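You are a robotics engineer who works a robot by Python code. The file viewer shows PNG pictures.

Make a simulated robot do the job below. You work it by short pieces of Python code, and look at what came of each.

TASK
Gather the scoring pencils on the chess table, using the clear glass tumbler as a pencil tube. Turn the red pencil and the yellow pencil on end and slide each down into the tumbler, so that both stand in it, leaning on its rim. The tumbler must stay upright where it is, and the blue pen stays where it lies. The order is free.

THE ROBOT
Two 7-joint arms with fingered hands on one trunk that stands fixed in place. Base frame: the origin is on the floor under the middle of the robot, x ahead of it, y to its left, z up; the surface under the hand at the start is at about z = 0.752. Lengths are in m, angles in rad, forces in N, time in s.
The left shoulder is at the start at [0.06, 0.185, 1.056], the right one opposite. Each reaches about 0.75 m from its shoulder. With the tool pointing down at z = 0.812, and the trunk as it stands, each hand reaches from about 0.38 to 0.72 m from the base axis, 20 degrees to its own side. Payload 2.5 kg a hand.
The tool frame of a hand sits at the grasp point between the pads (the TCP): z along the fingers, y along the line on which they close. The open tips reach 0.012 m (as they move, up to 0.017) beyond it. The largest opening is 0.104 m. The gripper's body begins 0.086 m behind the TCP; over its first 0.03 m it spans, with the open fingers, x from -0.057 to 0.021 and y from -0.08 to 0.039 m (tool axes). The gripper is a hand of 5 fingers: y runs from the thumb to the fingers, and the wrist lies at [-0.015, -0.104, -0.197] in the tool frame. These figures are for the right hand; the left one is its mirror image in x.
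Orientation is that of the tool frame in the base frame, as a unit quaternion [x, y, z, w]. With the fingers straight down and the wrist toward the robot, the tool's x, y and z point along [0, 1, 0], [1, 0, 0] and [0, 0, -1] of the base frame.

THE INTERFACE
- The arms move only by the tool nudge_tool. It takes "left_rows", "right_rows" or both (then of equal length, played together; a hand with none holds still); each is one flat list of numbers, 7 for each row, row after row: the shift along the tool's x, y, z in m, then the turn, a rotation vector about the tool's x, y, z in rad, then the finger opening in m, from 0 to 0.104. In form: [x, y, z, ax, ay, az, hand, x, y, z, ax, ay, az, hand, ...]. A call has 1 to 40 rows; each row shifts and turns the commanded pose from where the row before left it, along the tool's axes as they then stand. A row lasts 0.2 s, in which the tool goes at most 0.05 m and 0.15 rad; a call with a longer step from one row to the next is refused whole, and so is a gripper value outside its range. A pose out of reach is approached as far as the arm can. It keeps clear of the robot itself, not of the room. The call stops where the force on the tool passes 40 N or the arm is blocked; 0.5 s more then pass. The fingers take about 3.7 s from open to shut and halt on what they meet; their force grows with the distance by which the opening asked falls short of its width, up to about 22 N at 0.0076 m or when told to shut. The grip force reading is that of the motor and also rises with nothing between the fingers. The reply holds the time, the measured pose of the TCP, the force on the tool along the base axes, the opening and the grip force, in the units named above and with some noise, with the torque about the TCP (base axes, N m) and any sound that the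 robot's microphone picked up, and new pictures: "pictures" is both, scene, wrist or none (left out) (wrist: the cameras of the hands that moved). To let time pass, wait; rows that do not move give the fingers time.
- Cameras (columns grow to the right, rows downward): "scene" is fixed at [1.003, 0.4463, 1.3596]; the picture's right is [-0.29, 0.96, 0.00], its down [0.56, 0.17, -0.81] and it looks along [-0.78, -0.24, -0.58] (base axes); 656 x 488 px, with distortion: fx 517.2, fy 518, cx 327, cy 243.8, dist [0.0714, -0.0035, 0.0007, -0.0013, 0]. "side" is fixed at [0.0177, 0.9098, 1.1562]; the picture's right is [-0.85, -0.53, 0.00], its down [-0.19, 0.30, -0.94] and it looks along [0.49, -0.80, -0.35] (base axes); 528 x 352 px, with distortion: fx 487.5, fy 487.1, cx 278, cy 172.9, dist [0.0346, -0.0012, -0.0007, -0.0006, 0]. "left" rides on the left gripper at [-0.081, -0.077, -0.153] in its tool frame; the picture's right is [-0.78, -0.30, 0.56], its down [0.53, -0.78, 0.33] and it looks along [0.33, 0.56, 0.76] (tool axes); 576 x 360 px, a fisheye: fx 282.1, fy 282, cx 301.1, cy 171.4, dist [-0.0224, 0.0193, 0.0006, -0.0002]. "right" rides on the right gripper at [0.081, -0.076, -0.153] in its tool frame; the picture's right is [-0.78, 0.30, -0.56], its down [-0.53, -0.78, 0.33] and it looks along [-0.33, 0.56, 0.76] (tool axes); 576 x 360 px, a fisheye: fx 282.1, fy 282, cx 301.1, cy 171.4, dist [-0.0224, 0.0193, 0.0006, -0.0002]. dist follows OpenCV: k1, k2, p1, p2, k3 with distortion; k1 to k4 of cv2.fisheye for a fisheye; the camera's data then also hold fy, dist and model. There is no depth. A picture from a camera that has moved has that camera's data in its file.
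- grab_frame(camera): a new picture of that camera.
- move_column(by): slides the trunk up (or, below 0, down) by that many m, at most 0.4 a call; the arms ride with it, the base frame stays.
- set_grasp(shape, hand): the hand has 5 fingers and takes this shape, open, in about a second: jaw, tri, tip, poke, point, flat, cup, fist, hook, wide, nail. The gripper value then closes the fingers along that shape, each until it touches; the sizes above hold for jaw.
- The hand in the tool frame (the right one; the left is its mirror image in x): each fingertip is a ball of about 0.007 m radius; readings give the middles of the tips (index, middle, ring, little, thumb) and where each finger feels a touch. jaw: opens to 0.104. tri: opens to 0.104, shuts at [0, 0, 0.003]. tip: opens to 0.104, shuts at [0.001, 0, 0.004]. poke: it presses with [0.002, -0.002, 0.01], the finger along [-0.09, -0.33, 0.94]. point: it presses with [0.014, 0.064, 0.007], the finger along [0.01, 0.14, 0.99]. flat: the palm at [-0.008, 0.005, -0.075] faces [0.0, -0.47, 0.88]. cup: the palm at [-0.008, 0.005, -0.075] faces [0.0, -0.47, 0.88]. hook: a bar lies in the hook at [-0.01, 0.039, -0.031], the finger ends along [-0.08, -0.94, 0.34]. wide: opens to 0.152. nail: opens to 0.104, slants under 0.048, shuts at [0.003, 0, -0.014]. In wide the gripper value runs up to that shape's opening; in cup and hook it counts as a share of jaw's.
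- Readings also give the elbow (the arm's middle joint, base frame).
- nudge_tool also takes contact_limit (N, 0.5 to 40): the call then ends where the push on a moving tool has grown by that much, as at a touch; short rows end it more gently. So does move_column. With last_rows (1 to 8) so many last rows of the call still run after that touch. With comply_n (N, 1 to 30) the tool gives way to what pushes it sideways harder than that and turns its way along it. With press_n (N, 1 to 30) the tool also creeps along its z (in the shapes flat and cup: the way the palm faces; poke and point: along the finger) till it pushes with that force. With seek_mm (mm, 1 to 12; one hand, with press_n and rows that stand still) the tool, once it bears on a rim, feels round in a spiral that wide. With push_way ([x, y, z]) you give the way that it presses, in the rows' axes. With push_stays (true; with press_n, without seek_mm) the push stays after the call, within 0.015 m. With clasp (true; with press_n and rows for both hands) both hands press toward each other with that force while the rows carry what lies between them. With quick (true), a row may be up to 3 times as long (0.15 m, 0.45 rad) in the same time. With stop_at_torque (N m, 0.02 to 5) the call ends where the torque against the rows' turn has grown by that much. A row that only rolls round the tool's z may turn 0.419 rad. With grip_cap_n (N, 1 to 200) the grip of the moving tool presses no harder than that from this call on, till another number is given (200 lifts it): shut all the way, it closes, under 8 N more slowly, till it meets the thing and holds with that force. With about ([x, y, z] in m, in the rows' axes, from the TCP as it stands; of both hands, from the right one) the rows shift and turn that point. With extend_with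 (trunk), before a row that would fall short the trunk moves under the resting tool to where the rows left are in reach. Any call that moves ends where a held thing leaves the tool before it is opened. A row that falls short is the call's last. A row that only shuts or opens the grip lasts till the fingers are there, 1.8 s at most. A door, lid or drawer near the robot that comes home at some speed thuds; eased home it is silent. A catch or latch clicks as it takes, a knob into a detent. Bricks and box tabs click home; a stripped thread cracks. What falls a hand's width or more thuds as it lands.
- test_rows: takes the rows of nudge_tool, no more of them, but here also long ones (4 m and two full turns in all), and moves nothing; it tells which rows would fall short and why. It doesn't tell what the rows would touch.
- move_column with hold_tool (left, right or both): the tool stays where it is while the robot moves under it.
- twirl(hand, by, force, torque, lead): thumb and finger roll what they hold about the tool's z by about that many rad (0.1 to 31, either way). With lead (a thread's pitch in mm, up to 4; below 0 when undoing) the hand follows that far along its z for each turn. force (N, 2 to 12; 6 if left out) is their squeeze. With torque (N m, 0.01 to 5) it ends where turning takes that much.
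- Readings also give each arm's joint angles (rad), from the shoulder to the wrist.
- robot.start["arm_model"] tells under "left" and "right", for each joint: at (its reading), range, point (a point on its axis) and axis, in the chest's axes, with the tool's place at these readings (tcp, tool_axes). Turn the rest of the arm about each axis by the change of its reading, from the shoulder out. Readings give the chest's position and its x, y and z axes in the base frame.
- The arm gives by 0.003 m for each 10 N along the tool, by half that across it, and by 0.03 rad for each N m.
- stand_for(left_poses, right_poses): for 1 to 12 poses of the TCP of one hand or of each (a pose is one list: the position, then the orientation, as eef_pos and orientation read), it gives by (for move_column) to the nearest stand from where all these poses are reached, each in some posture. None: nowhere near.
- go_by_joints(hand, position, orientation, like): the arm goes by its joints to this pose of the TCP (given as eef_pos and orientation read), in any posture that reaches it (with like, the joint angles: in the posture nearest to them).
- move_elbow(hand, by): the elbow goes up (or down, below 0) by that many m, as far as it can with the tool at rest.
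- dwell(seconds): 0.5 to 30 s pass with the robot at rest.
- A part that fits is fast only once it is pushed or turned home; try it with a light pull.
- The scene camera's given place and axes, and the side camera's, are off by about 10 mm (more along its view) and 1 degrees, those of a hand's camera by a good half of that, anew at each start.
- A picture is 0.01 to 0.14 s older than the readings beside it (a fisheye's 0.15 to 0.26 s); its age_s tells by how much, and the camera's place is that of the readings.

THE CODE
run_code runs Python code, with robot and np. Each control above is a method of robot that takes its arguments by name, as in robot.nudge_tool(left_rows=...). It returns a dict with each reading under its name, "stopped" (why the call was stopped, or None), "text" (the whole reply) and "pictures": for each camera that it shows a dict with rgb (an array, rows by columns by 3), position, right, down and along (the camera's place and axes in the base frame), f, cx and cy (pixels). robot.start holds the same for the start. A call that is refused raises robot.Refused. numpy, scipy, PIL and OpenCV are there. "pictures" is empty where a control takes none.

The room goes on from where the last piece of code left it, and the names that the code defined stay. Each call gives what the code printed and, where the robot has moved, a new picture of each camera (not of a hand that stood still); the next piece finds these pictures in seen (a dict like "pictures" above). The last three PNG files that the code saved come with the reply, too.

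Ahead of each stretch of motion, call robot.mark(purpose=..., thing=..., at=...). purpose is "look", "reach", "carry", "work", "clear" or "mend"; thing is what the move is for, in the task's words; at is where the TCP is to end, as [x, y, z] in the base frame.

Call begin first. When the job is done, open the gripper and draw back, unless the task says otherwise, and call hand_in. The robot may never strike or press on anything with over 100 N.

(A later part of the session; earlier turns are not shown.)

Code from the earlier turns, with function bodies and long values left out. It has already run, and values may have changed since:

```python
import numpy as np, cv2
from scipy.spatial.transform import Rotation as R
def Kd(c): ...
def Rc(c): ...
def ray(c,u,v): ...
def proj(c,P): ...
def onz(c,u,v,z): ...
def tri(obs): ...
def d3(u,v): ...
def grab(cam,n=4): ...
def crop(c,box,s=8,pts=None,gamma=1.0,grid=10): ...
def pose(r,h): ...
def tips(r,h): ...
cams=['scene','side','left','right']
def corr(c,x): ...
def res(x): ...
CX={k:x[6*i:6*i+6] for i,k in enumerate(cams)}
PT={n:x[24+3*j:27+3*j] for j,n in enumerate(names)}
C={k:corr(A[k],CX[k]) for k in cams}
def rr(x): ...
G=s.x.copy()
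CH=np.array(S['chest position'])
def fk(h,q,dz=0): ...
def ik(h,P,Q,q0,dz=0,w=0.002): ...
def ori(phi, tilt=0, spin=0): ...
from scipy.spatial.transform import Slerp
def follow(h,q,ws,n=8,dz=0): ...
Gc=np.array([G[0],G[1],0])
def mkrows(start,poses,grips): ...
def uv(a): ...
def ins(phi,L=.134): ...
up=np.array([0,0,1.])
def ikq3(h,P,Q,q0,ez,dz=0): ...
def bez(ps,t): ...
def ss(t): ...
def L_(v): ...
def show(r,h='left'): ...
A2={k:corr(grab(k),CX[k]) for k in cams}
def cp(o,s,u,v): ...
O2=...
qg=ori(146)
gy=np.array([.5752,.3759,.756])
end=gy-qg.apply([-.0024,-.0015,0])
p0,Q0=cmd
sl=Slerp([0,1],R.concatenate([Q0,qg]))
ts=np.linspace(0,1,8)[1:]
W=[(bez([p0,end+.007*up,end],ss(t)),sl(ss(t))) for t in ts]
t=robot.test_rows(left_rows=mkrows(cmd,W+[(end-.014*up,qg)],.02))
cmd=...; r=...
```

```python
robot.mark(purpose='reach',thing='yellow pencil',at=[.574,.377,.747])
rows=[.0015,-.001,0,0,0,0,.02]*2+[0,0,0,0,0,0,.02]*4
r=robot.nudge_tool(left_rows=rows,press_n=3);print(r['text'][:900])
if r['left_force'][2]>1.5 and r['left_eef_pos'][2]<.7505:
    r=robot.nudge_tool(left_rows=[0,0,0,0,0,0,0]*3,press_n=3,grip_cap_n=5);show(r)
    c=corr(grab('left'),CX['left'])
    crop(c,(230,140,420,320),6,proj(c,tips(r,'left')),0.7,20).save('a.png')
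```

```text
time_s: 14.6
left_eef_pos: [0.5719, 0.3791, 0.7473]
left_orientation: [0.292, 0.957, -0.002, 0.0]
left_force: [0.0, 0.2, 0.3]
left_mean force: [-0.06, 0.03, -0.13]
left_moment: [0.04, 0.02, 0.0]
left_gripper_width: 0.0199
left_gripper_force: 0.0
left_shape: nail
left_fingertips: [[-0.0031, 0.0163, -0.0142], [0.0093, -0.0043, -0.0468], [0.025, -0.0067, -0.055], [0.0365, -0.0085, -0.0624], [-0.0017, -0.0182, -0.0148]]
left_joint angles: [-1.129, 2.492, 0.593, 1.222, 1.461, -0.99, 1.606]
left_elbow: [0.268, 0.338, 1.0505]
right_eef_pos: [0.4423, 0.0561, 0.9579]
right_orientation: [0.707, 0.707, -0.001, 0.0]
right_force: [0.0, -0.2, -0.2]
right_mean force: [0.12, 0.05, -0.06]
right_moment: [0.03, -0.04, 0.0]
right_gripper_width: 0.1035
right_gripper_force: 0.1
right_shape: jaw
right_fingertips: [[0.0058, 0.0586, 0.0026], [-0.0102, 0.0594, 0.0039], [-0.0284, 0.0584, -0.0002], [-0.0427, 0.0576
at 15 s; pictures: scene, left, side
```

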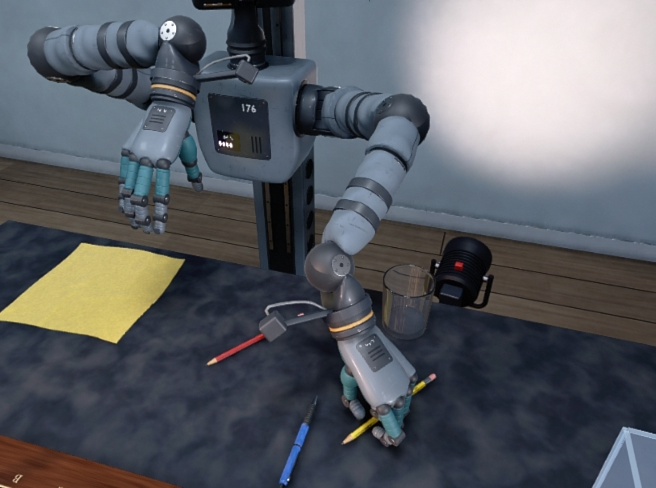

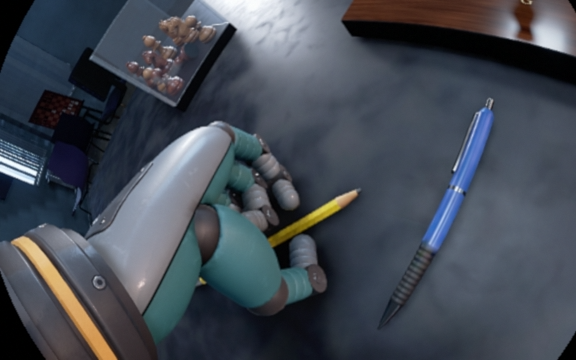

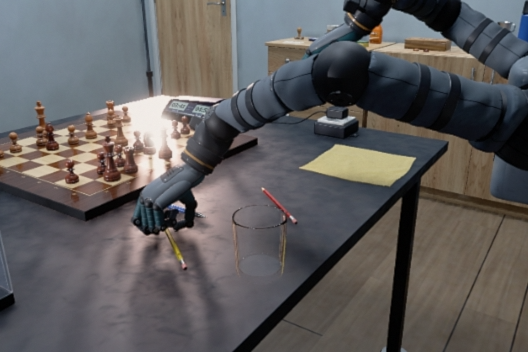

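```python
r=robot.nudge_tool(left_rows=[0,0,0,0,0,0,.02]*5,press_n=3);show(r)
if r['left_force'][2]>1.5:
    r=robot.nudge_tool(left_rows=[0,0,0,0,0,0,0]*3,press_n=3,grip_cap_n=5);show(r)
c=corr(grab('left'),CX['left'])
crop(c,(230,140,420,320),6,proj(c,tips(r,'left')),0.7,20).save('a.png')
```

```text
stopped None t 15.9
   left_eef_pos [0.5728, 0.3769, 0.744]
   left_orientation [0.292, 0.956, 0.0, 0.001]
   left_force [0.5, -0.5, 1.7]
   left_mean force [-0.03, 0.06, 1.63]
   left_moment [0.06, -0.02, -0.02]
   left_gripper_width 0.0205
   left_gripper_force 0.1
   left_shape nail
   left_fingertips [[-0.0031, 0.0163, -0.0142], [0.0093, -0.0043, -0.0468], [0.025, -0.0067, -0.055], [0.0365, -0.0085, -0.0624], [-0.0017, -0.0182, -0.0148]]
   left_touch [[-0.006, 0.0154, -0.0065], None, None, None, [-0.0024, -0.0178, -0.0073]]
   left_joint angles [-1.134, 2.494, 0.592, 1.223, 1.454, -0.984, 1.616]
   left_elbow [0.2668, 0.3403, 1.0518]
   left joints allow a turn about the tool's z of [0.873, 0.0]
   chest position [0.0049, 0.0013, 0.9732]
stopped None t 18.0
   left_eef_pos [0.573, 0.3768, 0.7444]
   left_orientation [0.292, 0.956, -0.001, 0.001]
   left_force [0.6, 0.6, 1.3]
   left_mean force [0.3, 0.75, 2.4]
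   left_moment [0.01, -0.03, -0.03]
   left_gripper_width 0.0036
   left_gripper_force 5.1
   left_shape nail
   left_fingertips [[-0.004, 0.0065, -0.014], [0.0079, -0.0042, -0.0546], [0.0248, -0.0081, -0.062], [0.0361, -0.0075, -0.0682], [-0.0034, -0.0114, -0.0162]]
   left_touch [[-0.0043, 0.0057, -0.0086], None, None, None, [-0.0029, -0.0055, -0.0131]]
   left_joint angles [-1.134, 2.494, 0.593, 1.222, 1.456, -0.984, 1.614]
   left_elbow [0.2668, 0.3403, 1.0518]
   left joints allow a turn about the tool's z of [0.873, 0.0]
   chest position [0.005, 0.0014, 0.9732]
at 18 s; pictures: scene, left, side, a.png
```

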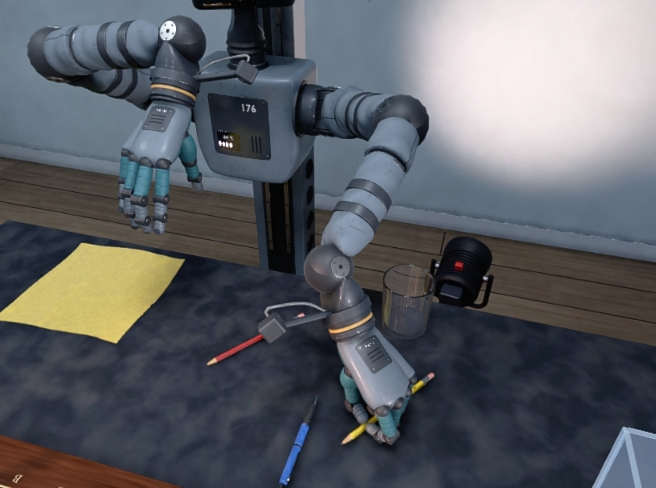

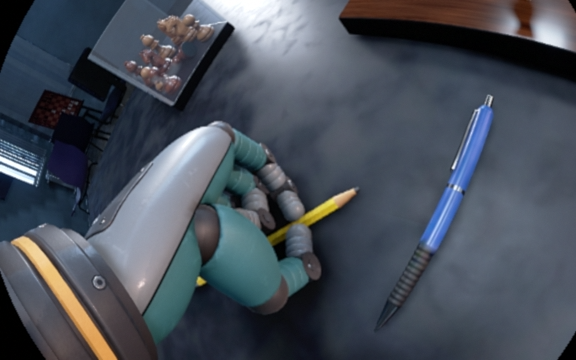

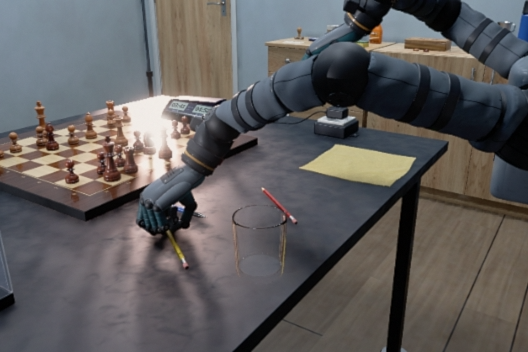

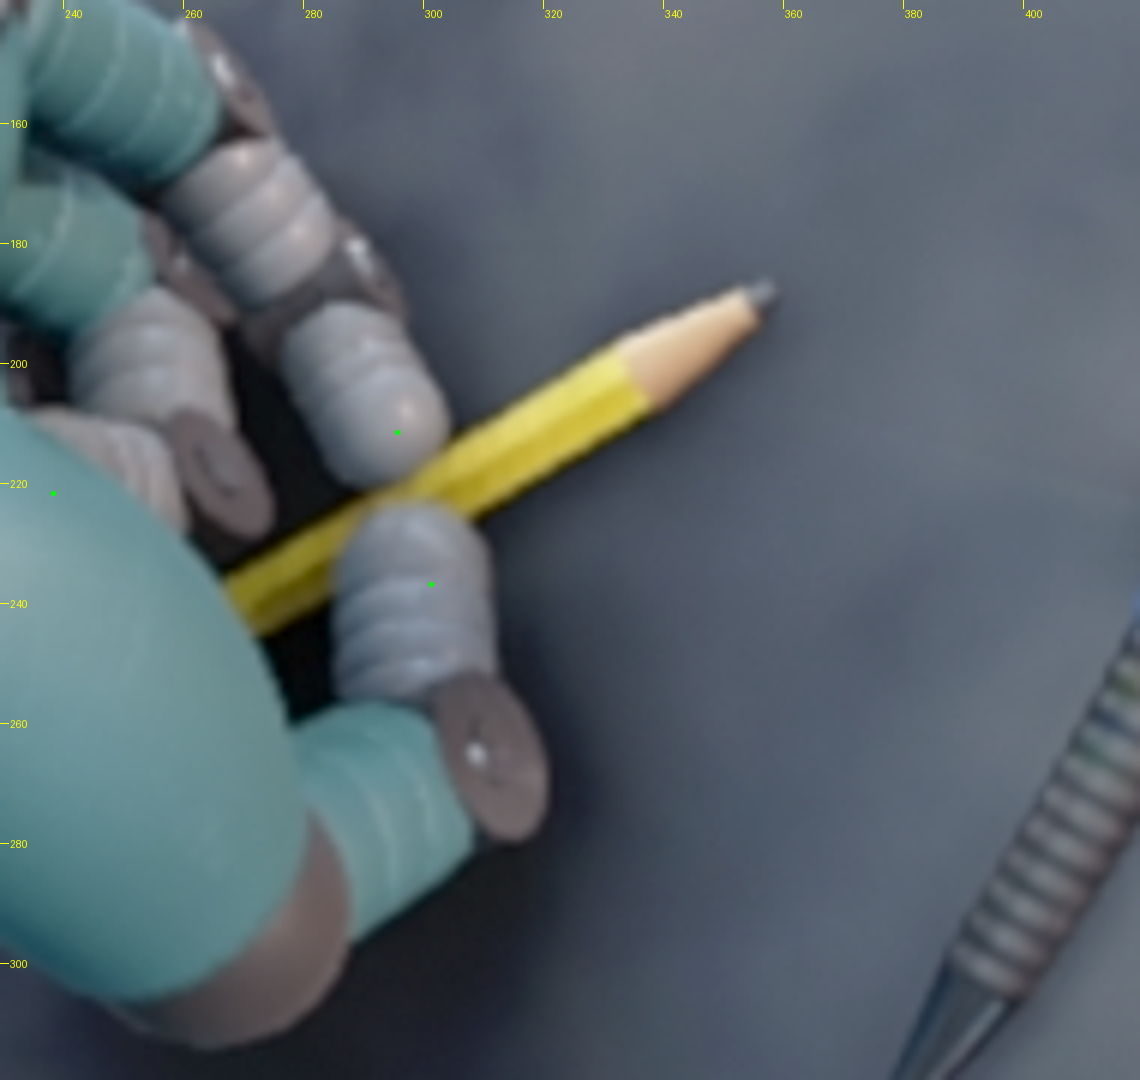

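```python
robot.mark(purpose='carry',thing='yellow pencil',at=[.372,.345,.875])
rows=[0,0,-.008,0,0,0,0]*7
t=robot.test_rows(left_rows=rows);print(t['text'])
if 'every row' in t['text']:
    r=robot.nudge_tool(left_rows=rows,grip_cap_n=5);show(r)
    A4={k:corr(grab(k),CX[k]) for k in cams}
    p,Q=pose(r,'left');ln=p+Q.apply([[s,-.002,-.0117] for s in np.linspace(-.046,.13,9)])
    crop(A4['left'],(180,140,420,320),6,proj(A4['left'],ln),0.7,20).save('a.png')
    crop(A4['scene'],(320,320,460,450),8,proj(A4['scene'],ln),0.7,20).save('b.png')
    crop(A4['side'],(110,150,230,280),8,proj(A4['side'],ln),0.7,20).save('c.png')
```

```text
every row is in reach
left fingertips at the last pose, as now bent (base frame): [[0.579, 0.382, 0.814], [0.563, 0.38, 0.855], [0.547, 0.386, 0.862], [0.538, 0.393, 0.868], [0.569, 0.368, 0.816]]
stopped None t 19.9
   left_eef_pos [0.5711, 0.378, 0.7989]
   left_orientation [0.292, 0.956, -0.002, 0.0]
   left_force [0.3, 0.2, -0.7]
   left_moment [0.01, -0.01, -0.01]
   left_gripper_width 0.0009
   left_gripper_force 4.8
   left_shape nail
   left_fingertips [[-0.0043, 0.0058, -0.0139], [0.0083, -0.0039, -0.0567], [0.0247, -0.005, -0.0636], [0.0361, -0.0056, -0.0686], [-0.0035, -0.0108, -0.0158]]
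   left_touch [[-0.0019, 0.0007, -0.0098], None, None, None, [-0.0016, -0.0054, -0.0114]]
   left_joint angles [-1.016, 2.482, 0.616, 1.229, 1.518, -1.084, 1.51]
   left_elbow [0.255, 0.3417, 1.0765]
   left joints allow a turn about the tool's z of [1.396, -0.175]
   chest position [0.0052, 0.0016, 0.9732]
at 20 s; pictures: scene, left, side, a.png, b.png, c.png
```

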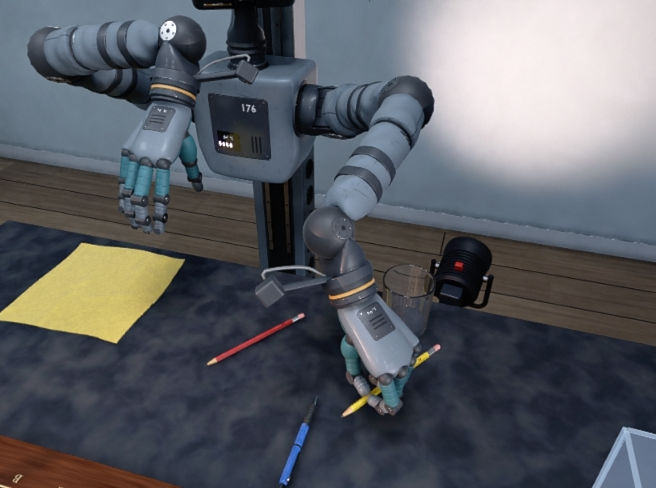

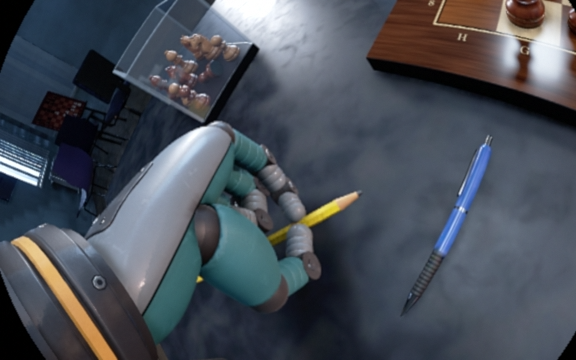

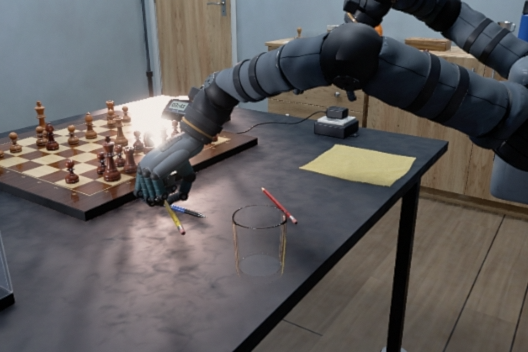

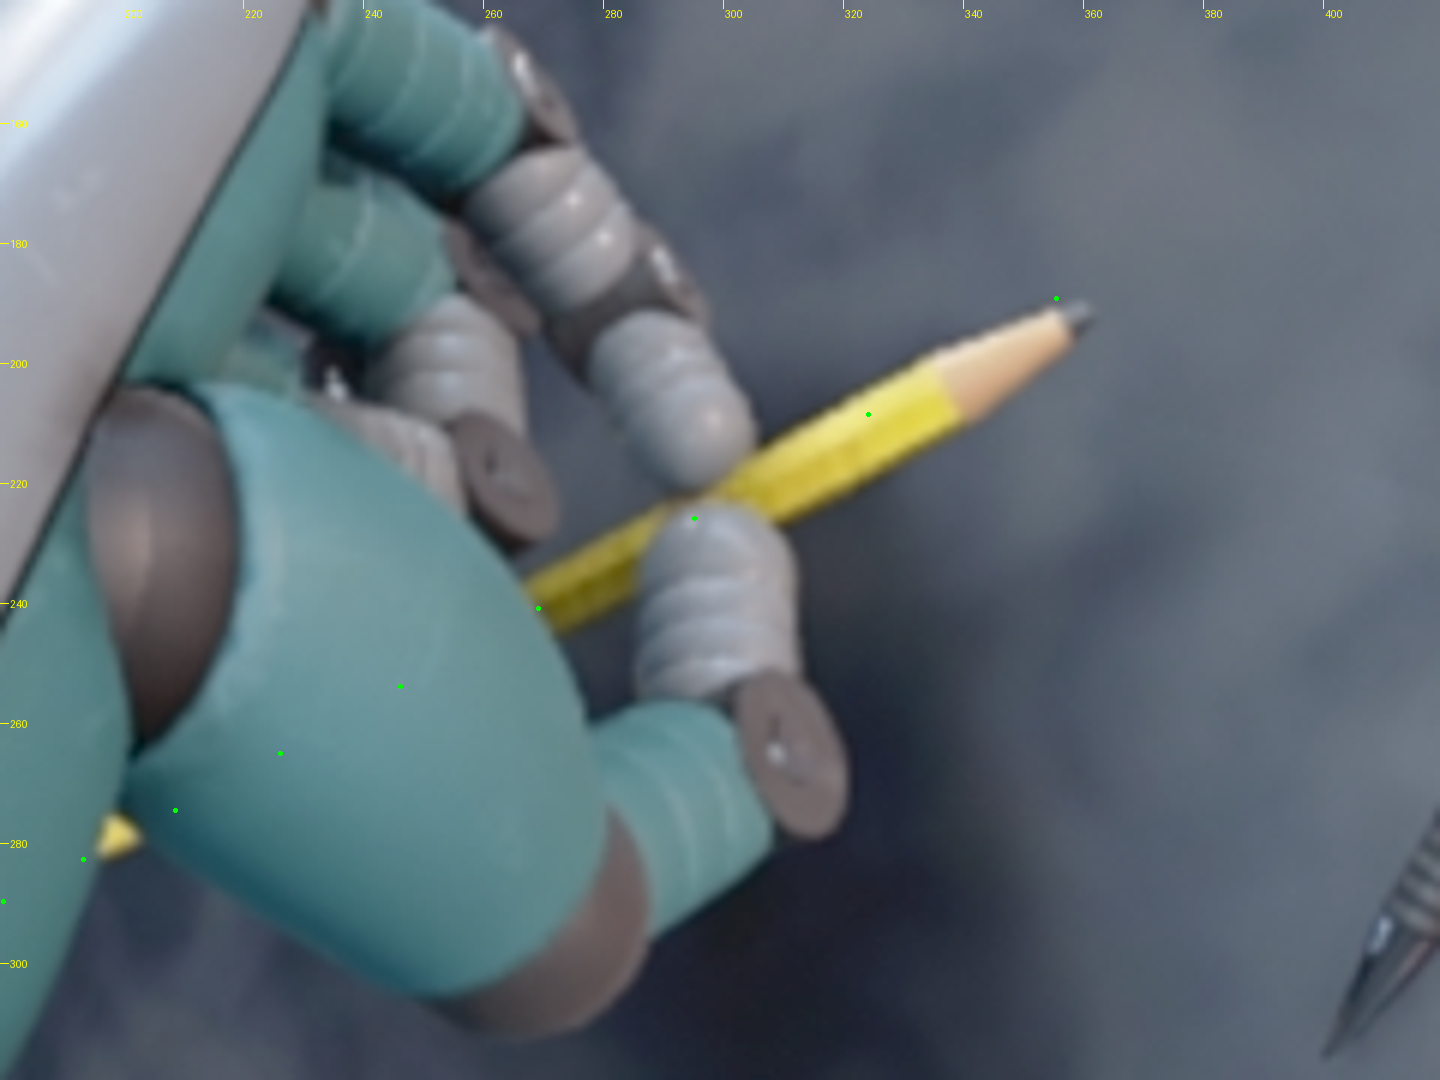

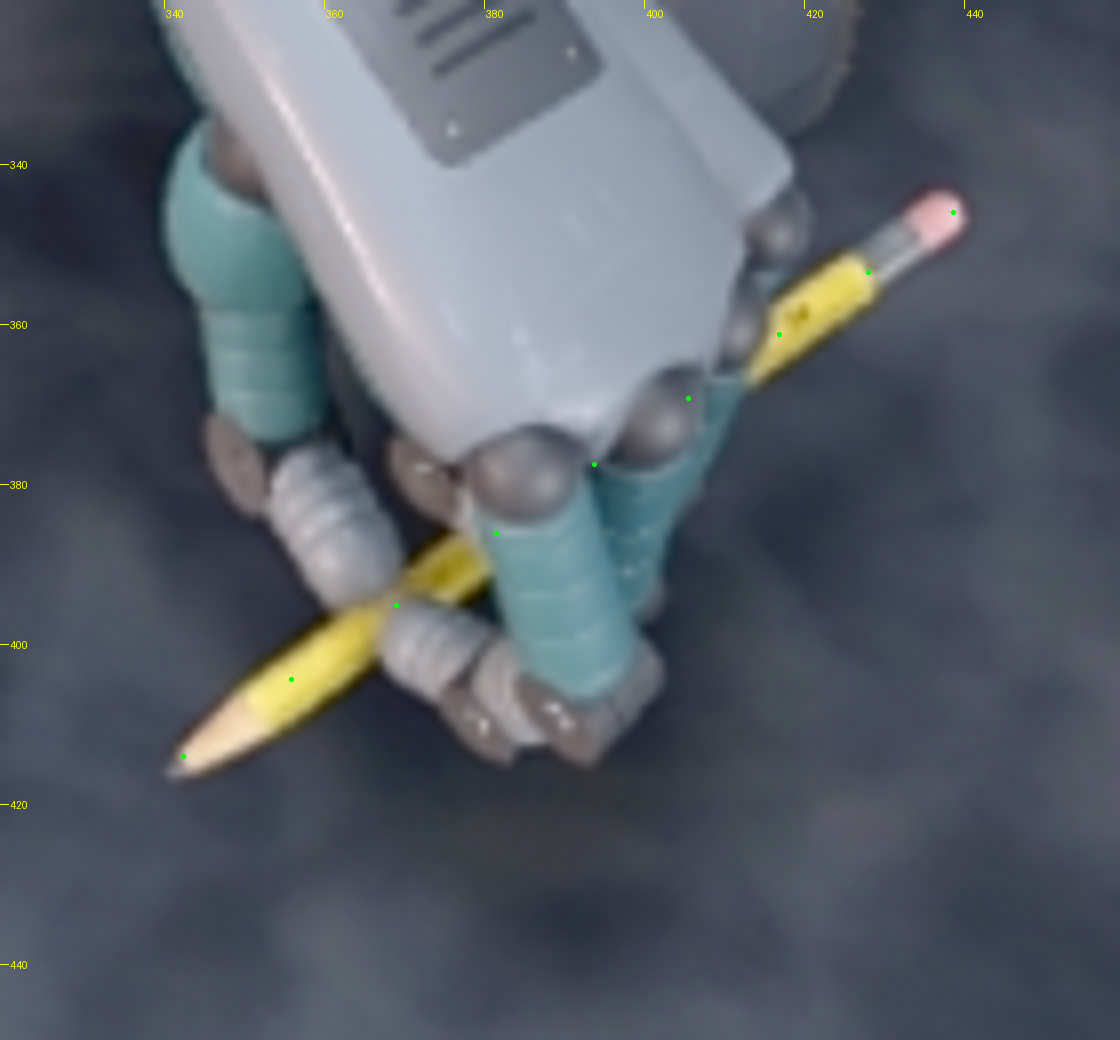

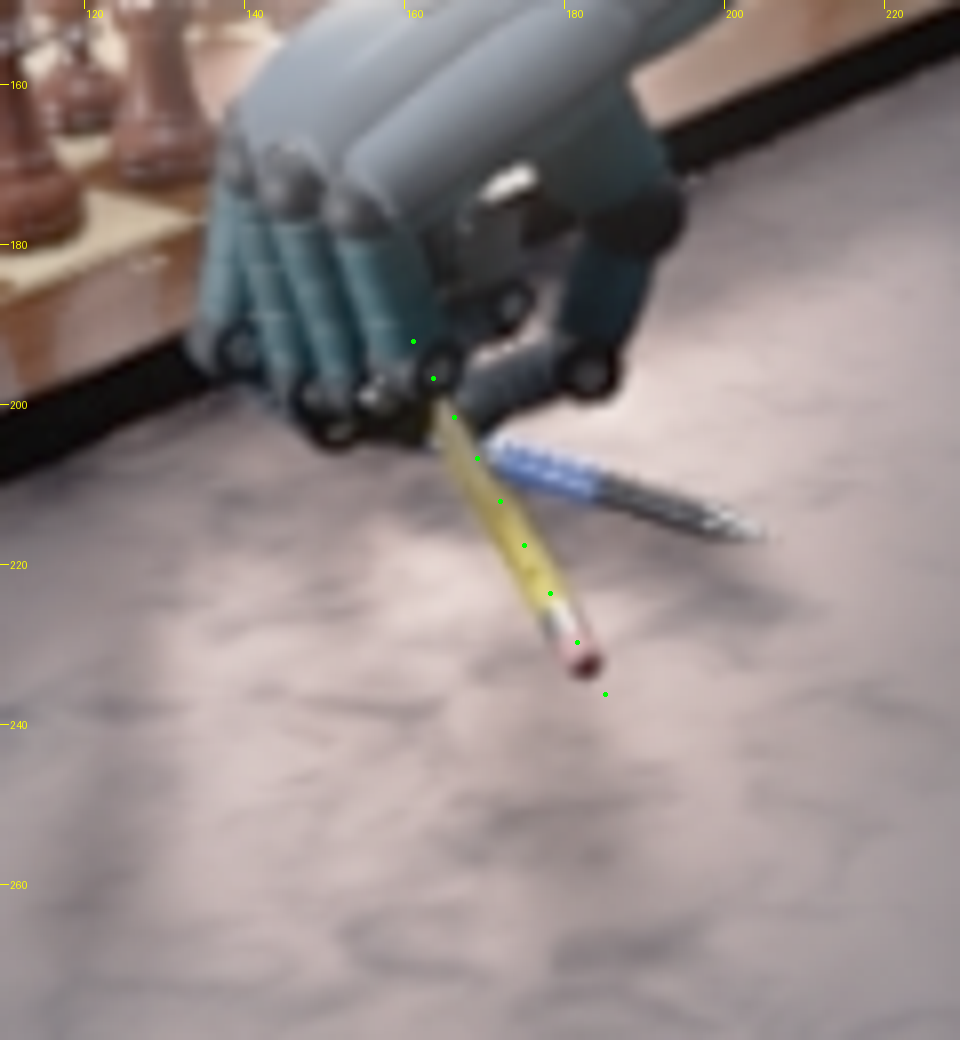

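```python
p,Q=pose(r,'left')
er=tri([(A4['scene'],*cp((320,320),8,952,208)),(A4['side'],*cp((110,150),8,586,665))])
tp=tri([(A4['scene'],*cp((320,320),8,167,775)),(A4['left'],*cp((180,140),6,1095,310))])
print(Q.inv().apply(er-p),Q.inv().apply(tp-p),np.linalg.norm(er-tp))
for z in (.752,.756,.76,.764,.768): print(z,proj(C['side'],[G[0],G[1],z]),proj(C['scene'],[G[0],G[1],z]))
for z in (.756,.76,.764):
    print(z,[round(np.linalg.norm(onz(C['scene'],*cp((365,250),10,*q),z)[:2]-G[:2]),4) for q in [(420,848),(410,565),(592,720),(240,720)]],
     [round(np.linalg.norm(onz(C['side'],*cp((215,190),10,*q),z)[:2]-G[:2]),4) for q in [(450,862),(450,645),(245,755),(658,755)]])
E=np.array([.127,-.002,-.013])
def carry(start,E,e1,Q1,n,ctrl):
    p,Q=start;e0=p+Q.apply(E);sl=Slerp([0,1],R.concatenate([Q,Q1]));W=[]
    for t in np.linspace(0,1,n+1)[1:]:
        s=.6*ss(t)+.4*t; e=bez([e0]+ctrl+[e1],s);q=sl(min(1,s));W.append((e-q.apply(E),q))
    return W
e0=p+Q.apply(E);e1=Gc+uv(90)*.004+.868*up
W=carry((p,Q),E,e1,ori(92,78),18,[e0+[0,0,.07],e1+[.02,.01,.04]])
Qf=ori(90,60);ef=Gc+uv(90)*.024+.765*up
rows=np.array(mkrows((p,Q),W,0)).reshape(-1,7);print(np.linalg.norm(rows[:,:3],axis=1).max(),np.linalg.norm(rows[:,3:6],axis=1).max())
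print(robot.test_rows(left_rows=mkrows((p,Q),W+[(ef-Qf.apply(E),Qf)],0))['text'])
q=np.array(r['left_joint angles']);dz=r['chest position'][2]-CH[2]
for P_,Q_ in W+[(ef-Qf.apply(E),Qf)]:
    q,e=ik('left',P_,Q_,q,dz);pts=fk('left',q,dz)[2];print(np.round(P_,3),np.round(P_+Q_.apply(E),3),np.round(q,2),round(e,4),np.round(pts[3],2),np.round(pts[5],2))
```

```text
[ 0.1263  0.0002 -0.0167] [-0.0481 -0.0032 -0.0077] 0.17466546861827925
0.752 [[259.2001 270.0409]] [[403.7214 323.4276]]
0.756 [[259.1825 267.7623]] [[403.9326 321.6324]]
0.76 [[259.1648 265.4751]] [[404.145  319.8276]]
0.764 [[259.147  263.1794]] [[404.3587 318.0131]]
0.768 [[259.1291 260.8749]] [[404.5737 316.1887]]
0.756 [np.float64(0.0281), np.float64(0.0376), np.float64(0.0319), np.float64(0.0249)] [np.float64(0.0214), np.float64(0.0404), np.float64(0.032), np.float64(0.033)]
0.76 [np.float64(0.032), np.float64(0.0332), np.float64(0.0311), np.float64(0.0259)] [np.float64(0.0275), np.float64(0.0336), np.float64(0.0305), np.float64(0.0319)]
0.764 [np.float64(0.036), np.float64(0.0287), np.float64(0.0308), np.float64(0.0275)] [np.float64(0.0337), np.float64(0.0269), np.float64(0.0304), np.float64(0.0322)]
0.024277647031223065 0.11592449363718578
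every row is in reach
left fingertips at the last pose, as now bent (base frame): [[0.381, 0.348, 0.879], [0.372, 0.392, 0.89], [0.37, 0.407, 0.879], [0.369, 0.417, 0.871], [0.364, 0.35, 0.879]]
[0.57  0.375 0.809] [0.465 0.447 0.817] [-1.    2.45  0.63  1.24  1.53 -1.07  1.48] 0.0 [0.25 0.35 1.08] [0.49 0.31 1.01]
[0.567 0.371 0.822] [0.464 0.447 0.825] [-0.95  2.4   0.65  1.28  1.55 -1.05  1.44] 0.0 [0.24 0.36 1.08] [0.48 0.31 1.02]
[0.562 0.367 0.839] [0.462 0.446 0.833] [-0.89  2.34  0.67  1.33  1.57 -1.04  1.4 ] 0.0 [0.22 0.37 1.08] [0.47 0.32 1.04]
[0.556 0.362 0.857] [0.459 0.444 0.843] [-0.83  2.27  0.69  1.38  1.59 -1.03  1.35] 0.0 [0.21 0.38 1.09] [0.46 0.34 1.06]
[0.547 0.356 0.876] [0.455 0.442 0.852] [-0.77  2.19  0.72  1.43  1.63 -1.03  1.28] 0.0 [0.19 0.4  1.08] [0.44 0.35 1.07]
[0.536 0.351 0.896] [0.45  0.438 0.861] [-0.71  2.1   0.75  1.47  1.68 -1.03  1.21] 0.0 [0.17 0.41 1.08] [0.42 0.36 1.09]
[0.522 0.345 0.915] [0.443 0.434 0.869] [-0.65  2.    0.79  1.51  1.73 -1.04  1.13] 0.0 [0.15 0.43 1.06] [0.4  0.38 1.1 ]
[0.507 0.341 0.933] [0.435 0.429 0.876] [-0.6   1.9   0.83  1.55  1.79 -1.06  1.05] 0.0 [0.13 0.44 1.05] [0.38 0.4  1.11]
[0.49  0.337 0.95 ] [0.426 0.424 0.881] [-0.56  1.81  0.87  1.57  1.86 -1.09  0.97] 0.0 [0.11 0.44 1.03] [0.36 0.42 1.11]
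[0.472 0.335 0.964] [0.417 0.419 0.885] [-0.52  1.71  0.9   1.59  1.94 -1.12  0.89] 0.0 [0.1  0.45 1.01] [0.34 0.44 1.11]
[0.455 0.334 0.975] [0.408 0.413 0.887] [-0.5   1.63  0.93  1.6   2.02 -1.14  0.82] 0.0 [0.09 0.45 1.  ] [0.32 0.46 1.1 ]
[0.438 0.335 0.984] [0.4   0.409 0.887] [-0.47  1.55  0.95  1.6   2.1  -1.17  0.74] 0.0 [0.08 0.46 0.98] [0.3  0.47 1.09]
[0.423 0.337 0.989] [0.392 0.404 0.885] [-0.46  1.48  0.96  1.59  2.19 -1.2   0.67] 0.0 [0.07 0.46 0.96] [0.29 0.49 1.08]
[0.409 0.34  0.992] [0.386 0.401 0.882] [-0.44  1.42  0.96  1.57  2.27 -1.23  0.59] 0.0 [0.06 0.46 0.95] [0.28 0.51 1.07]
[0.397 0.344 0.993] [0.381 0.398 0.879] [-0.43  1.38  0.95  1.55  2.34 -1.26  0.53] 0.0 [0.06 0.45 0.94] [0.27 0.52 1.05]
[0.388 0.347 0.993] [0.377 0.396 0.875] [-0.41  1.34  0.93  1.52  2.41 -1.29  0.46] 0.0 [0.05 0.45 0.93] [0.27 0.53 1.04]
[0.381 0.351 0.991] [0.374 0.394 0.871] [-0.4   1.31  0.9   1.49  2.46 -1.31  0.41] 0.0 [0.05 0.45 0.92] [0.27 0.54 1.03]
[0.376 0.354 0.99 ] [0.372 0.393 0.868] [-0.39  1.3   0.88  1.47  2.51 -1.33  0.37] 0.0 [0.05 0.45 0.91] [0.26 0.55 1.02]
[0.374 0.339 0.868] [0.372 0.413 0.765] [-0.49  1.2   0.79  1.61  2.26 -1.26  0.13] 0.0 [0.03 0.44 0.89] [0.27 0.52 0.95]
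at 20 s; pictures: scene, side
```

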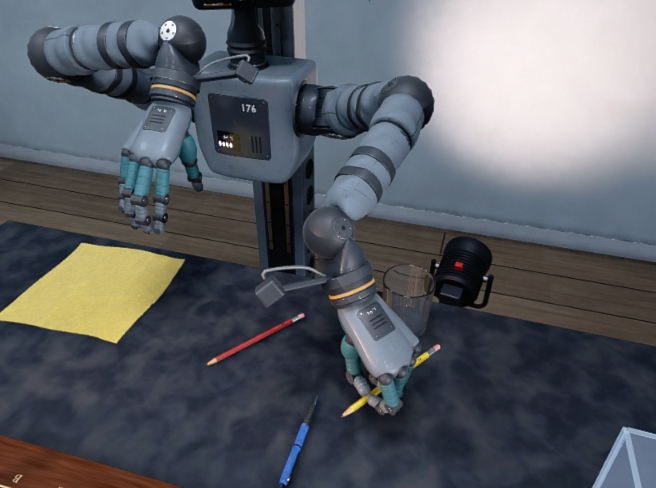

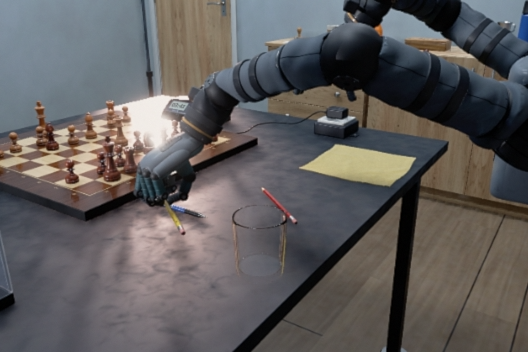

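```python
E=np.array([.1263,0,-.0167]);TP=np.array([-.048,-.0032,-.0077])
e0=p+Q.apply(E);e1=Gc+uv(90)*.003+.866*up
W=carry((p,Q),E,e1,ori(92,82),18,[e0+[0,0,.07],e1+[.02,.01,.04]])
robot.mark(purpose='carry',thing='yellow pencil',at=[.374,.341,.87])
r=robot.nudge_tool(left_rows=mkrows((p,Q),W,0),grip_cap_n=5);show(r);cmd=W[-1];print(cmd[0],cmd[1].as_quat())
def look(r,E,TP,b1=(330,130,490,350),b2=(190,70,340,290),s=5):
    A={k:corr(grab(k),CX[k]) for k in cams}
    p,Q=pose(r,'left');ln=p+Q.apply([TP+(E-TP)*s_ for s_ in np.linspace(0,1,7)])
    rim=np.array([Gc+uv(a)*G[3]+G[2]*up for a in range(0,360,45)]);pts=np.vstack([ln,rim])
    crop(A['left'],(140,140,420,360),5,proj(A['left'],pts),0.7,20).save('a.png')
    crop(A['scene'],b1,s,proj(A['scene'],pts),0.7,20).save('b.png')
    crop(A['side'],b2,s,proj(A['side'],pts),0.7,20).save('c.png')
    return A
A5=look(r,E,TP)
```

```text
stopped None t 24.0
   left_eef_pos [0.3746, 0.3584, 0.9886]
   left_orientation [0.527, 0.543, -0.454, 0.472]
   left_force [0.4, 0.1, -0.8]
   left_moment [0.0, 0.01, 0.0]
   left_gripper_width 0.0009
   left_gripper_force 5.1
   left_shape nail
   left_fingertips [[-0.0043, 0.0058, -0.0139], [0.0083, -0.0039, -0.0567], [0.0247, -0.005, -0.0636], [0.0361, -0.0056, -0.0686], [-0.0035, -0.0108, -0.0158]]
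   left_touch [[-0.0024, 0.001, -0.0101], None, None, None, [-0.002, -0.0053, -0.0116]]
   left_joint angles [-0.377, 1.271, 0.873, 1.461, 2.541, -1.333, 0.377]
   left_elbow [0.0476, 0.4458, 0.9072]
   left joints allow a turn about the tool's z of [1.571, -1.571]
   chest position [0.002, 0.0017, 0.9719]
[0.3734 0.3582 0.9887] [ 0.5243  0.5429 -0.4557  0.4719]
at 24 s; pictures: scene, left, side, a.png, b.png, c.png
```

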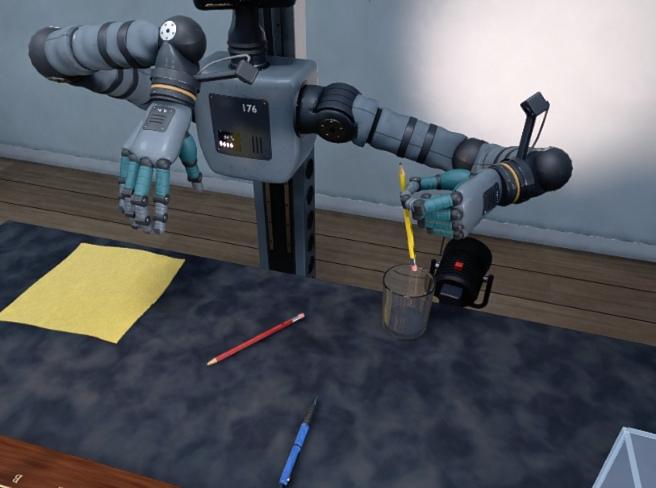

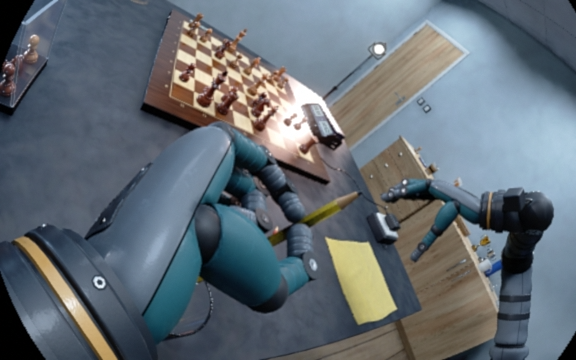

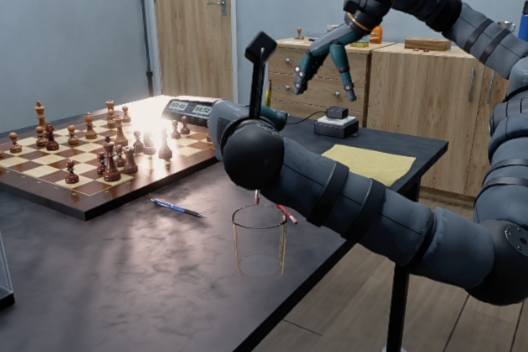

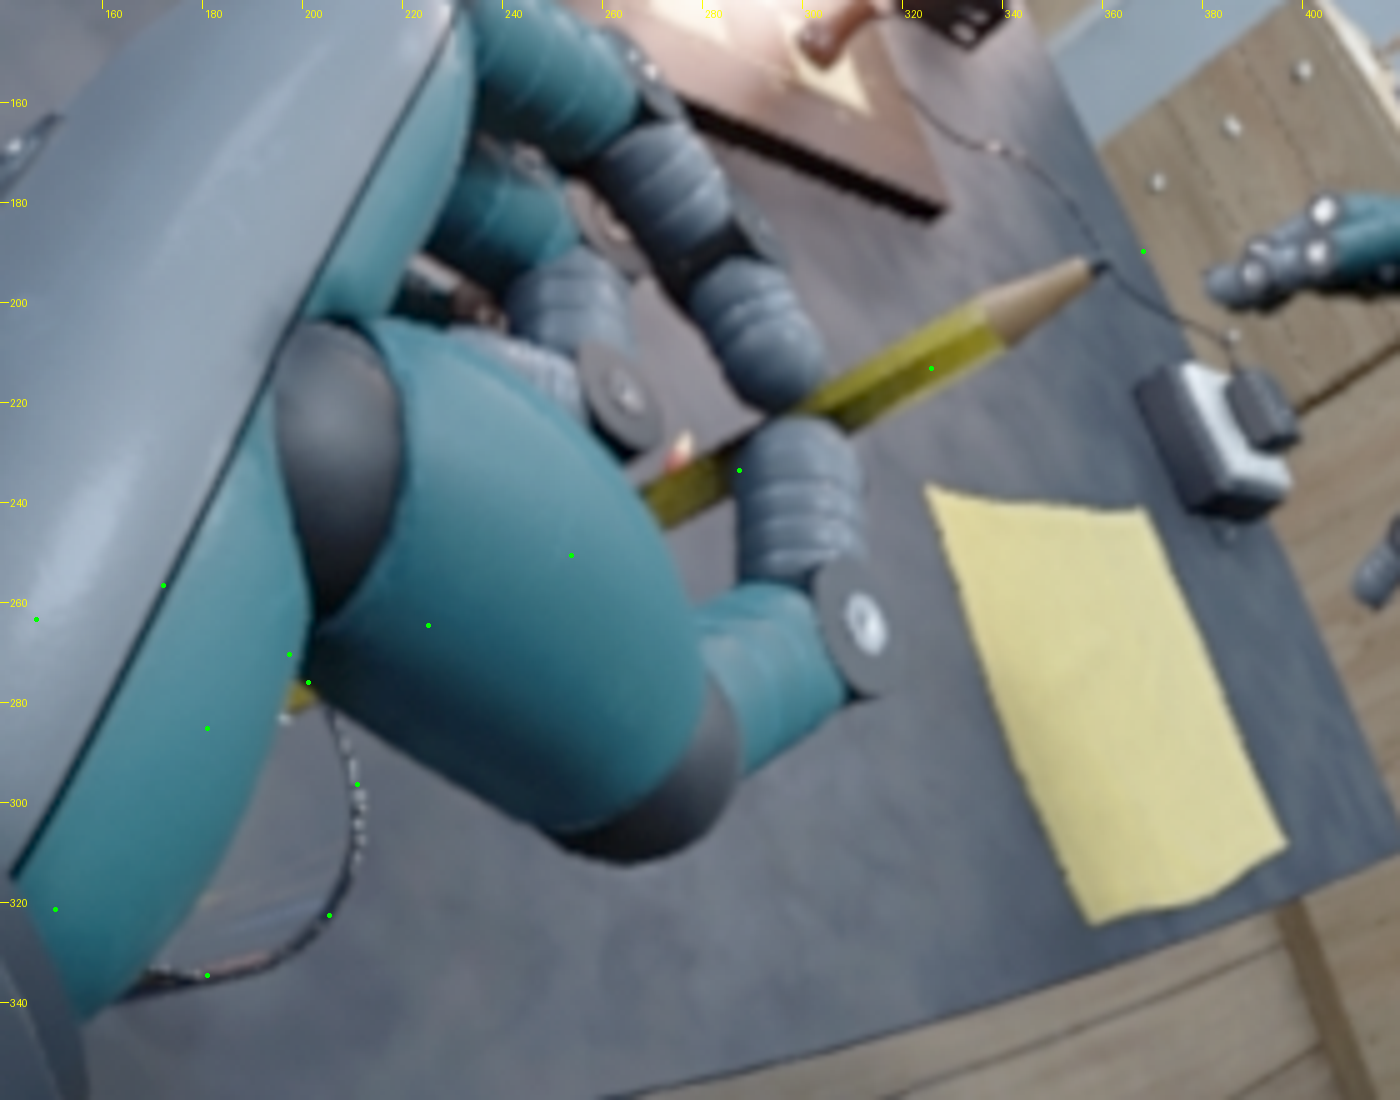

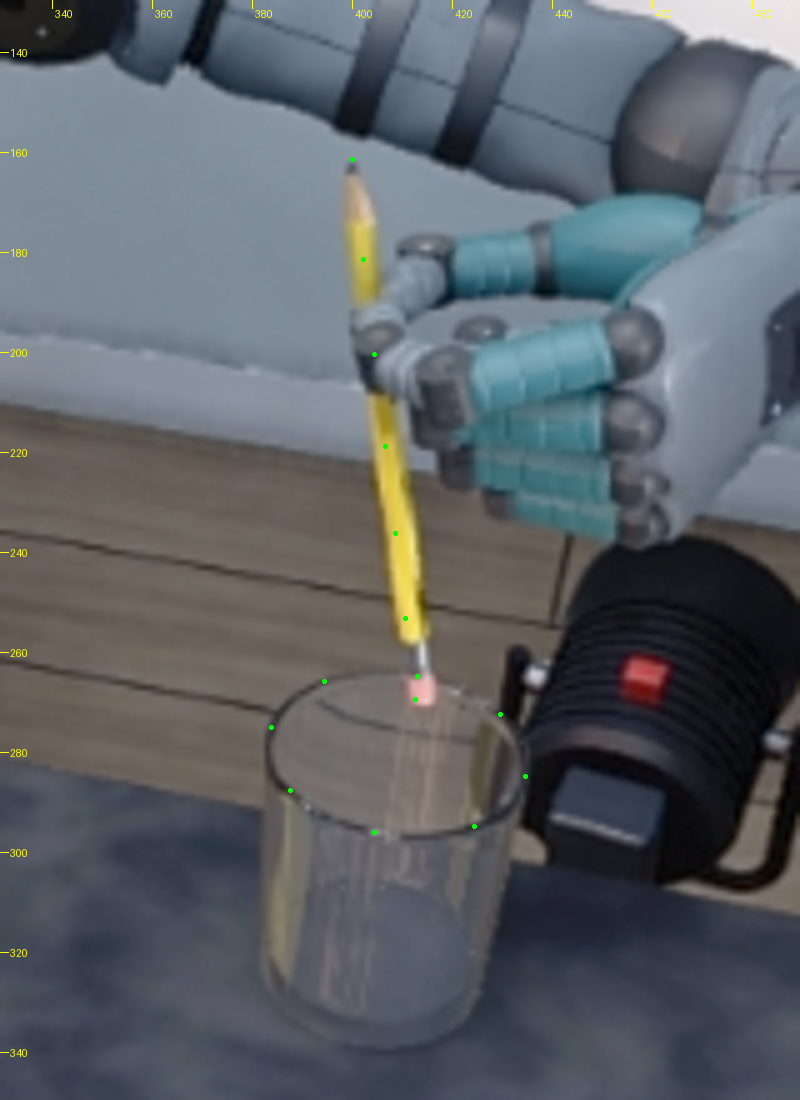

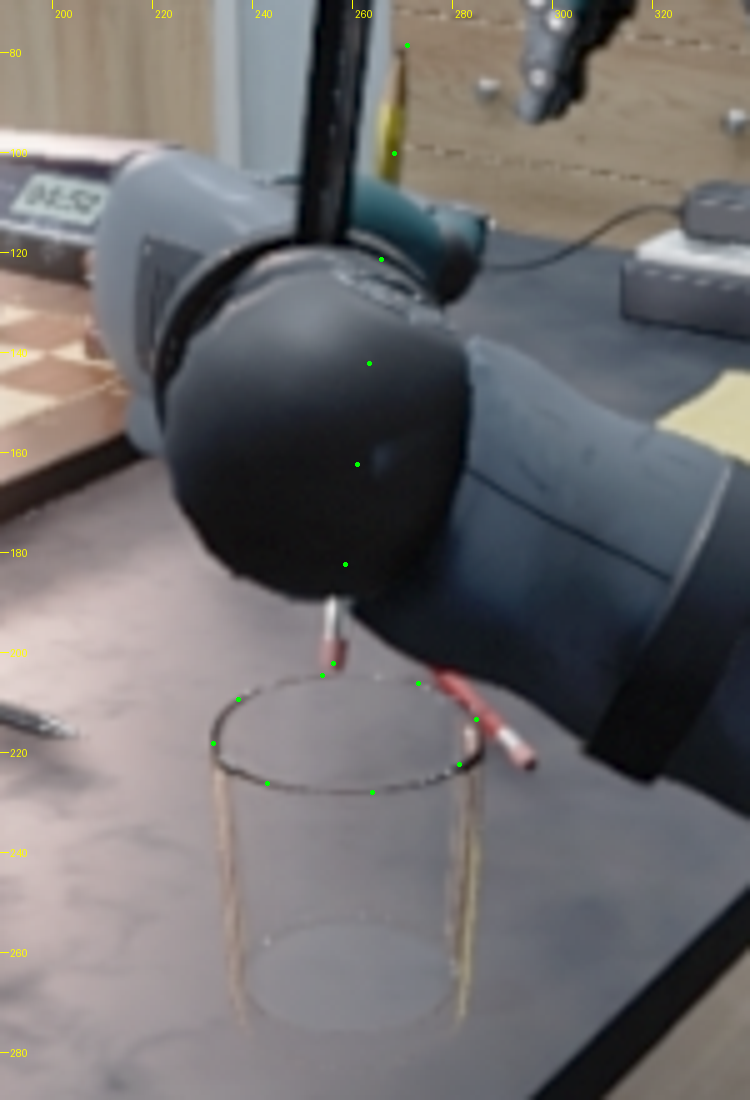

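```python
def intool(c,ps):
    p,Q=ps;c=dict(c);c['position']=Q.inv().apply(c['position']-p)
    for k in('right','down','along'): c[k]=Q.inv().apply(c[k])
    return c
ps4=(p,Q);ps5=pose(r,'left')
s5=intool(A5['scene'],ps5);d4=intool(A4['side'],ps4);s4=intool(A4['scene'],ps4);l4=intool(A4['left'],ps4)
H={}
H['lM']=tri([(s5,*cp((330,130),5,642,523)),(d4,*cp((110,150),8,355,205)),(s4,*cp((320,320),8,778,232))])
H['lP']=tri([(s5,*cp((330,130),5,500,500)),(d4,*cp((110,150),8,432,362))])
H['rP']=tri([(s5,*cp((330,130),5,457,462)),(d4,*cp((110,150),8,372,388))])
H['mP']=tri([(s5,*cp((330,130),5,435,420)),(d4,*cp((110,150),8,328,408))])
H['iP']=tri([(s5,*cp((330,130),5,445,385)),(d4,*cp((110,150),8,225,335))])
H['iM']=tri([(s5,*cp((330,130),5,635,342)),(s4,*cp((320,320),8,525,475))])
H['tI']=tri([(s5,*cp((330,130),5,425,262)),(d4,*cp((110,150),8,582,360)),(s4,*cp((320,320),8,272,440))])
H['tM']=tri([(s5,*cp((330,130),5,548,258)),(d4,*cp((110,150),8,632,212))])
for k in H: print(k,H[k])
E=np.array([.126,0,-.0185])
rim=np.array([Gc+uv(a)*G[3]+G[2]*up for a in range(0,360,3)])
def sd(P,a,b):
    t=np.clip((P-a)@(b-a)/((b-a)@(b-a)),0,1);return np.linalg.norm(P-(a+t[:,None]*(b-a)),axis=1).min()
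caps={'lprox':(H['lM'],H['lP'],.008),'palm':(H['lM']+[-.003,0,0],np.array([.04,-.04,-.13]),.013),'lmid':(H['lP'],np.array([.037,-.012,-.05]),.007),'pips':(H['lP'],H['rP'],.009),'pips2':(H['mP'],H['rP'],.01),
'thumb1':(H['tI'],np.array([-.003,-.011,-.016]),.009),'thumb2':(H['tI'],H['tM'],.011),'thumb3':(H['tM'],np.array([0,-.06,-.11]),.017),'index':(H['iP'],H['iM'],.01)}
for tl in (58,61,64,68,72):
    Qf=ori(92,tl);ef=Gc+uv(92)*.024+.764*up;pf=ef-Qf.apply(E)
    print(tl,np.round(pf,4),{k:round(sd(rim,pf+Qf.apply(a),pf+Qf.apply(b))-rad-.0015,4) for k,(a,b,rad) in list(caps.items())[:5]},'pencil',round(sd(rim,ef,pf+Qf.apply(TP))-.0055,4))
```

```text
lM [ 0.0479  0.0221 -0.0827]
lP [ 0.0478  0.0104 -0.0459]
rP [ 0.0304  0.0196 -0.0353]
mP [ 0.0152  0.0256 -0.0284]
iP [-0.0067  0.0423 -0.0362]
iM [-0.0129  0.0312 -0.0819]
tI [-0.0023 -0.0312 -0.0212]
tM [ 0.0014 -0.0418 -0.0538]
58 [0.3743 0.3309 0.8611] {'lprox': np.float64(0.0061), 'palm': np.float64(0.0091), 'lmid': np.float64(0.0184), 'pips': np.float64(0.0083), 'pips2': np.float64(0.0062)} pencil -0.0006
61 [0.3741 0.3361 0.8652] {'lprox': np.float64(0.004), 'palm': np.float64(0.0094), 'lmid': np.float64(0.0159), 'pips': np.float64(0.0111), 'pips2': np.float64(0.0095)} pencil 0.0047
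64 [0.3739 0.3415 0.8691] {'lprox': np.float64(0.002), 'palm': np.float64(0.0104), 'lmid': np.float64(0.0127), 'pips': np.float64(0.0107), 'pips2': np.float64(0.012)} pencil 0.0099
68 [0.3736 0.349  0.8739] {'lprox': np.float64(-0.0006), 'palm': np.float64(0.0128), 'lmid': np.float64(0.008), 'pips': np.float64(0.006), 'pips2': np.float64(0.0129)} pencil 0.0168
72 [0.3733 0.3568 0.8781] {'lprox': np.float64(-0.003), 'palm': np.float64(0.0162), 'lmid': np.float64(0.0029), 'pips': np.float64(0.0009), 'pips2': np.float64(0.012)} pencil 0.0236
at 24 s; pictures: none, as the robot has not moved
```

```python
Qf=ori(92,60.5);ef=Gc+uv(92)*.0235+.7655*up
e0=cmd[0]+cmd[1].apply(E)
def slide(start,E,e1,Q1,n,ctrl,lag=1.3):
    p,Q=start;e0=p+Q.apply(E);sl=Slerp([0,1],R.concatenate([Q,Q1]));W=[]
    for t in np.linspace(0,1,n+1)[1:]:
        s=ss(t); e=bez([e0]+ctrl+[e1],s);q=sl(s**lag);W.append((e-q.apply(E),q))
    return W
W=slide(cmd,E,ef,Qf,12,[])
for P_,Q_ in W: print(np.round(P_+Q_.apply(E),3),round(min(sd(rim,P_+Q_.apply(a),P_+Q_.apply(b))-rad-.0015 for a,b,rad in caps.values()),4),round(sd(rim,P_+Q_.apply(E),P_+Q_.apply(TP))-.0055,4))
robot.mark(purpose='carry',thing='yellow pencil',at=L_(W[-1][0]))
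r=robot.nudge_tool(left_rows=mkrows(cmd,W,0),grip_cap_n=5);show(r);cmd=W[-1];print(cmd[0],cmd[1].as_quat())
A6=look(r,E,TP,(340,220,480,350),(200,150,340,290),8)
```

```text
[0.372 0.394 0.865] 0.093 0.0342
[0.372 0.395 0.859] 0.0877 0.0307
[0.372 0.397 0.851] 0.0798 0.0264
[0.372 0.399 0.84 ] 0.0701 0.0238
[0.372 0.401 0.829] 0.0591 0.0247
[0.372 0.403 0.816] 0.0477 0.0271
[0.372 0.406 0.804] 0.0367 0.0294
[0.372 0.408 0.792] 0.0271 0.0232
[0.372 0.41  0.781] 0.0185 0.0165
[0.371 0.411 0.773] 0.0117 0.0104
[0.371 0.412 0.767] 0.0074 0.0059
[0.371 0.413 0.766] 0.0059 0.0042
stopped None t 26.7
   left_eef_pos [0.3746, 0.3346, 0.8662]
   left_orientation [0.601, 0.621, -0.35, 0.362]
   left_force [0.4, -0.7, -0.2]
   left_moment [0.03, 0.0, 0.02]
   left_gripper_width 0.0009
   left_gripper_force 4.9
   left_shape nail
   left_fingertips [[-0.0043, 0.0058, -0.0139], [0.0083, -0.0039, -0.0567], [0.0247, -0.005, -0.0636], [0.0361, -0.0056, -0.0686], [-0.0035, -0.0108, -0.0158]]
   left_touch [[-0.0021, 0.0014, -0.0103], None, None, None, [-0.0013, -0.0048, -0.0123]]
   left_joint angles [-0.501, 1.157, 0.829, 1.67, 2.218, -1.239, 0.183]
   left_elbow [0.0222, 0.4369, 0.8825]
   left joints allow a turn about the tool's z of [1.396, -2.443]
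   chest position [0.002, 0.0015, 0.9719]
[0.3741 0.3347 0.8661] [ 0.6001  0.6214 -0.35    0.3624]
at 27 s; pictures: scene, left, side, a.png, b.png, c.png
```

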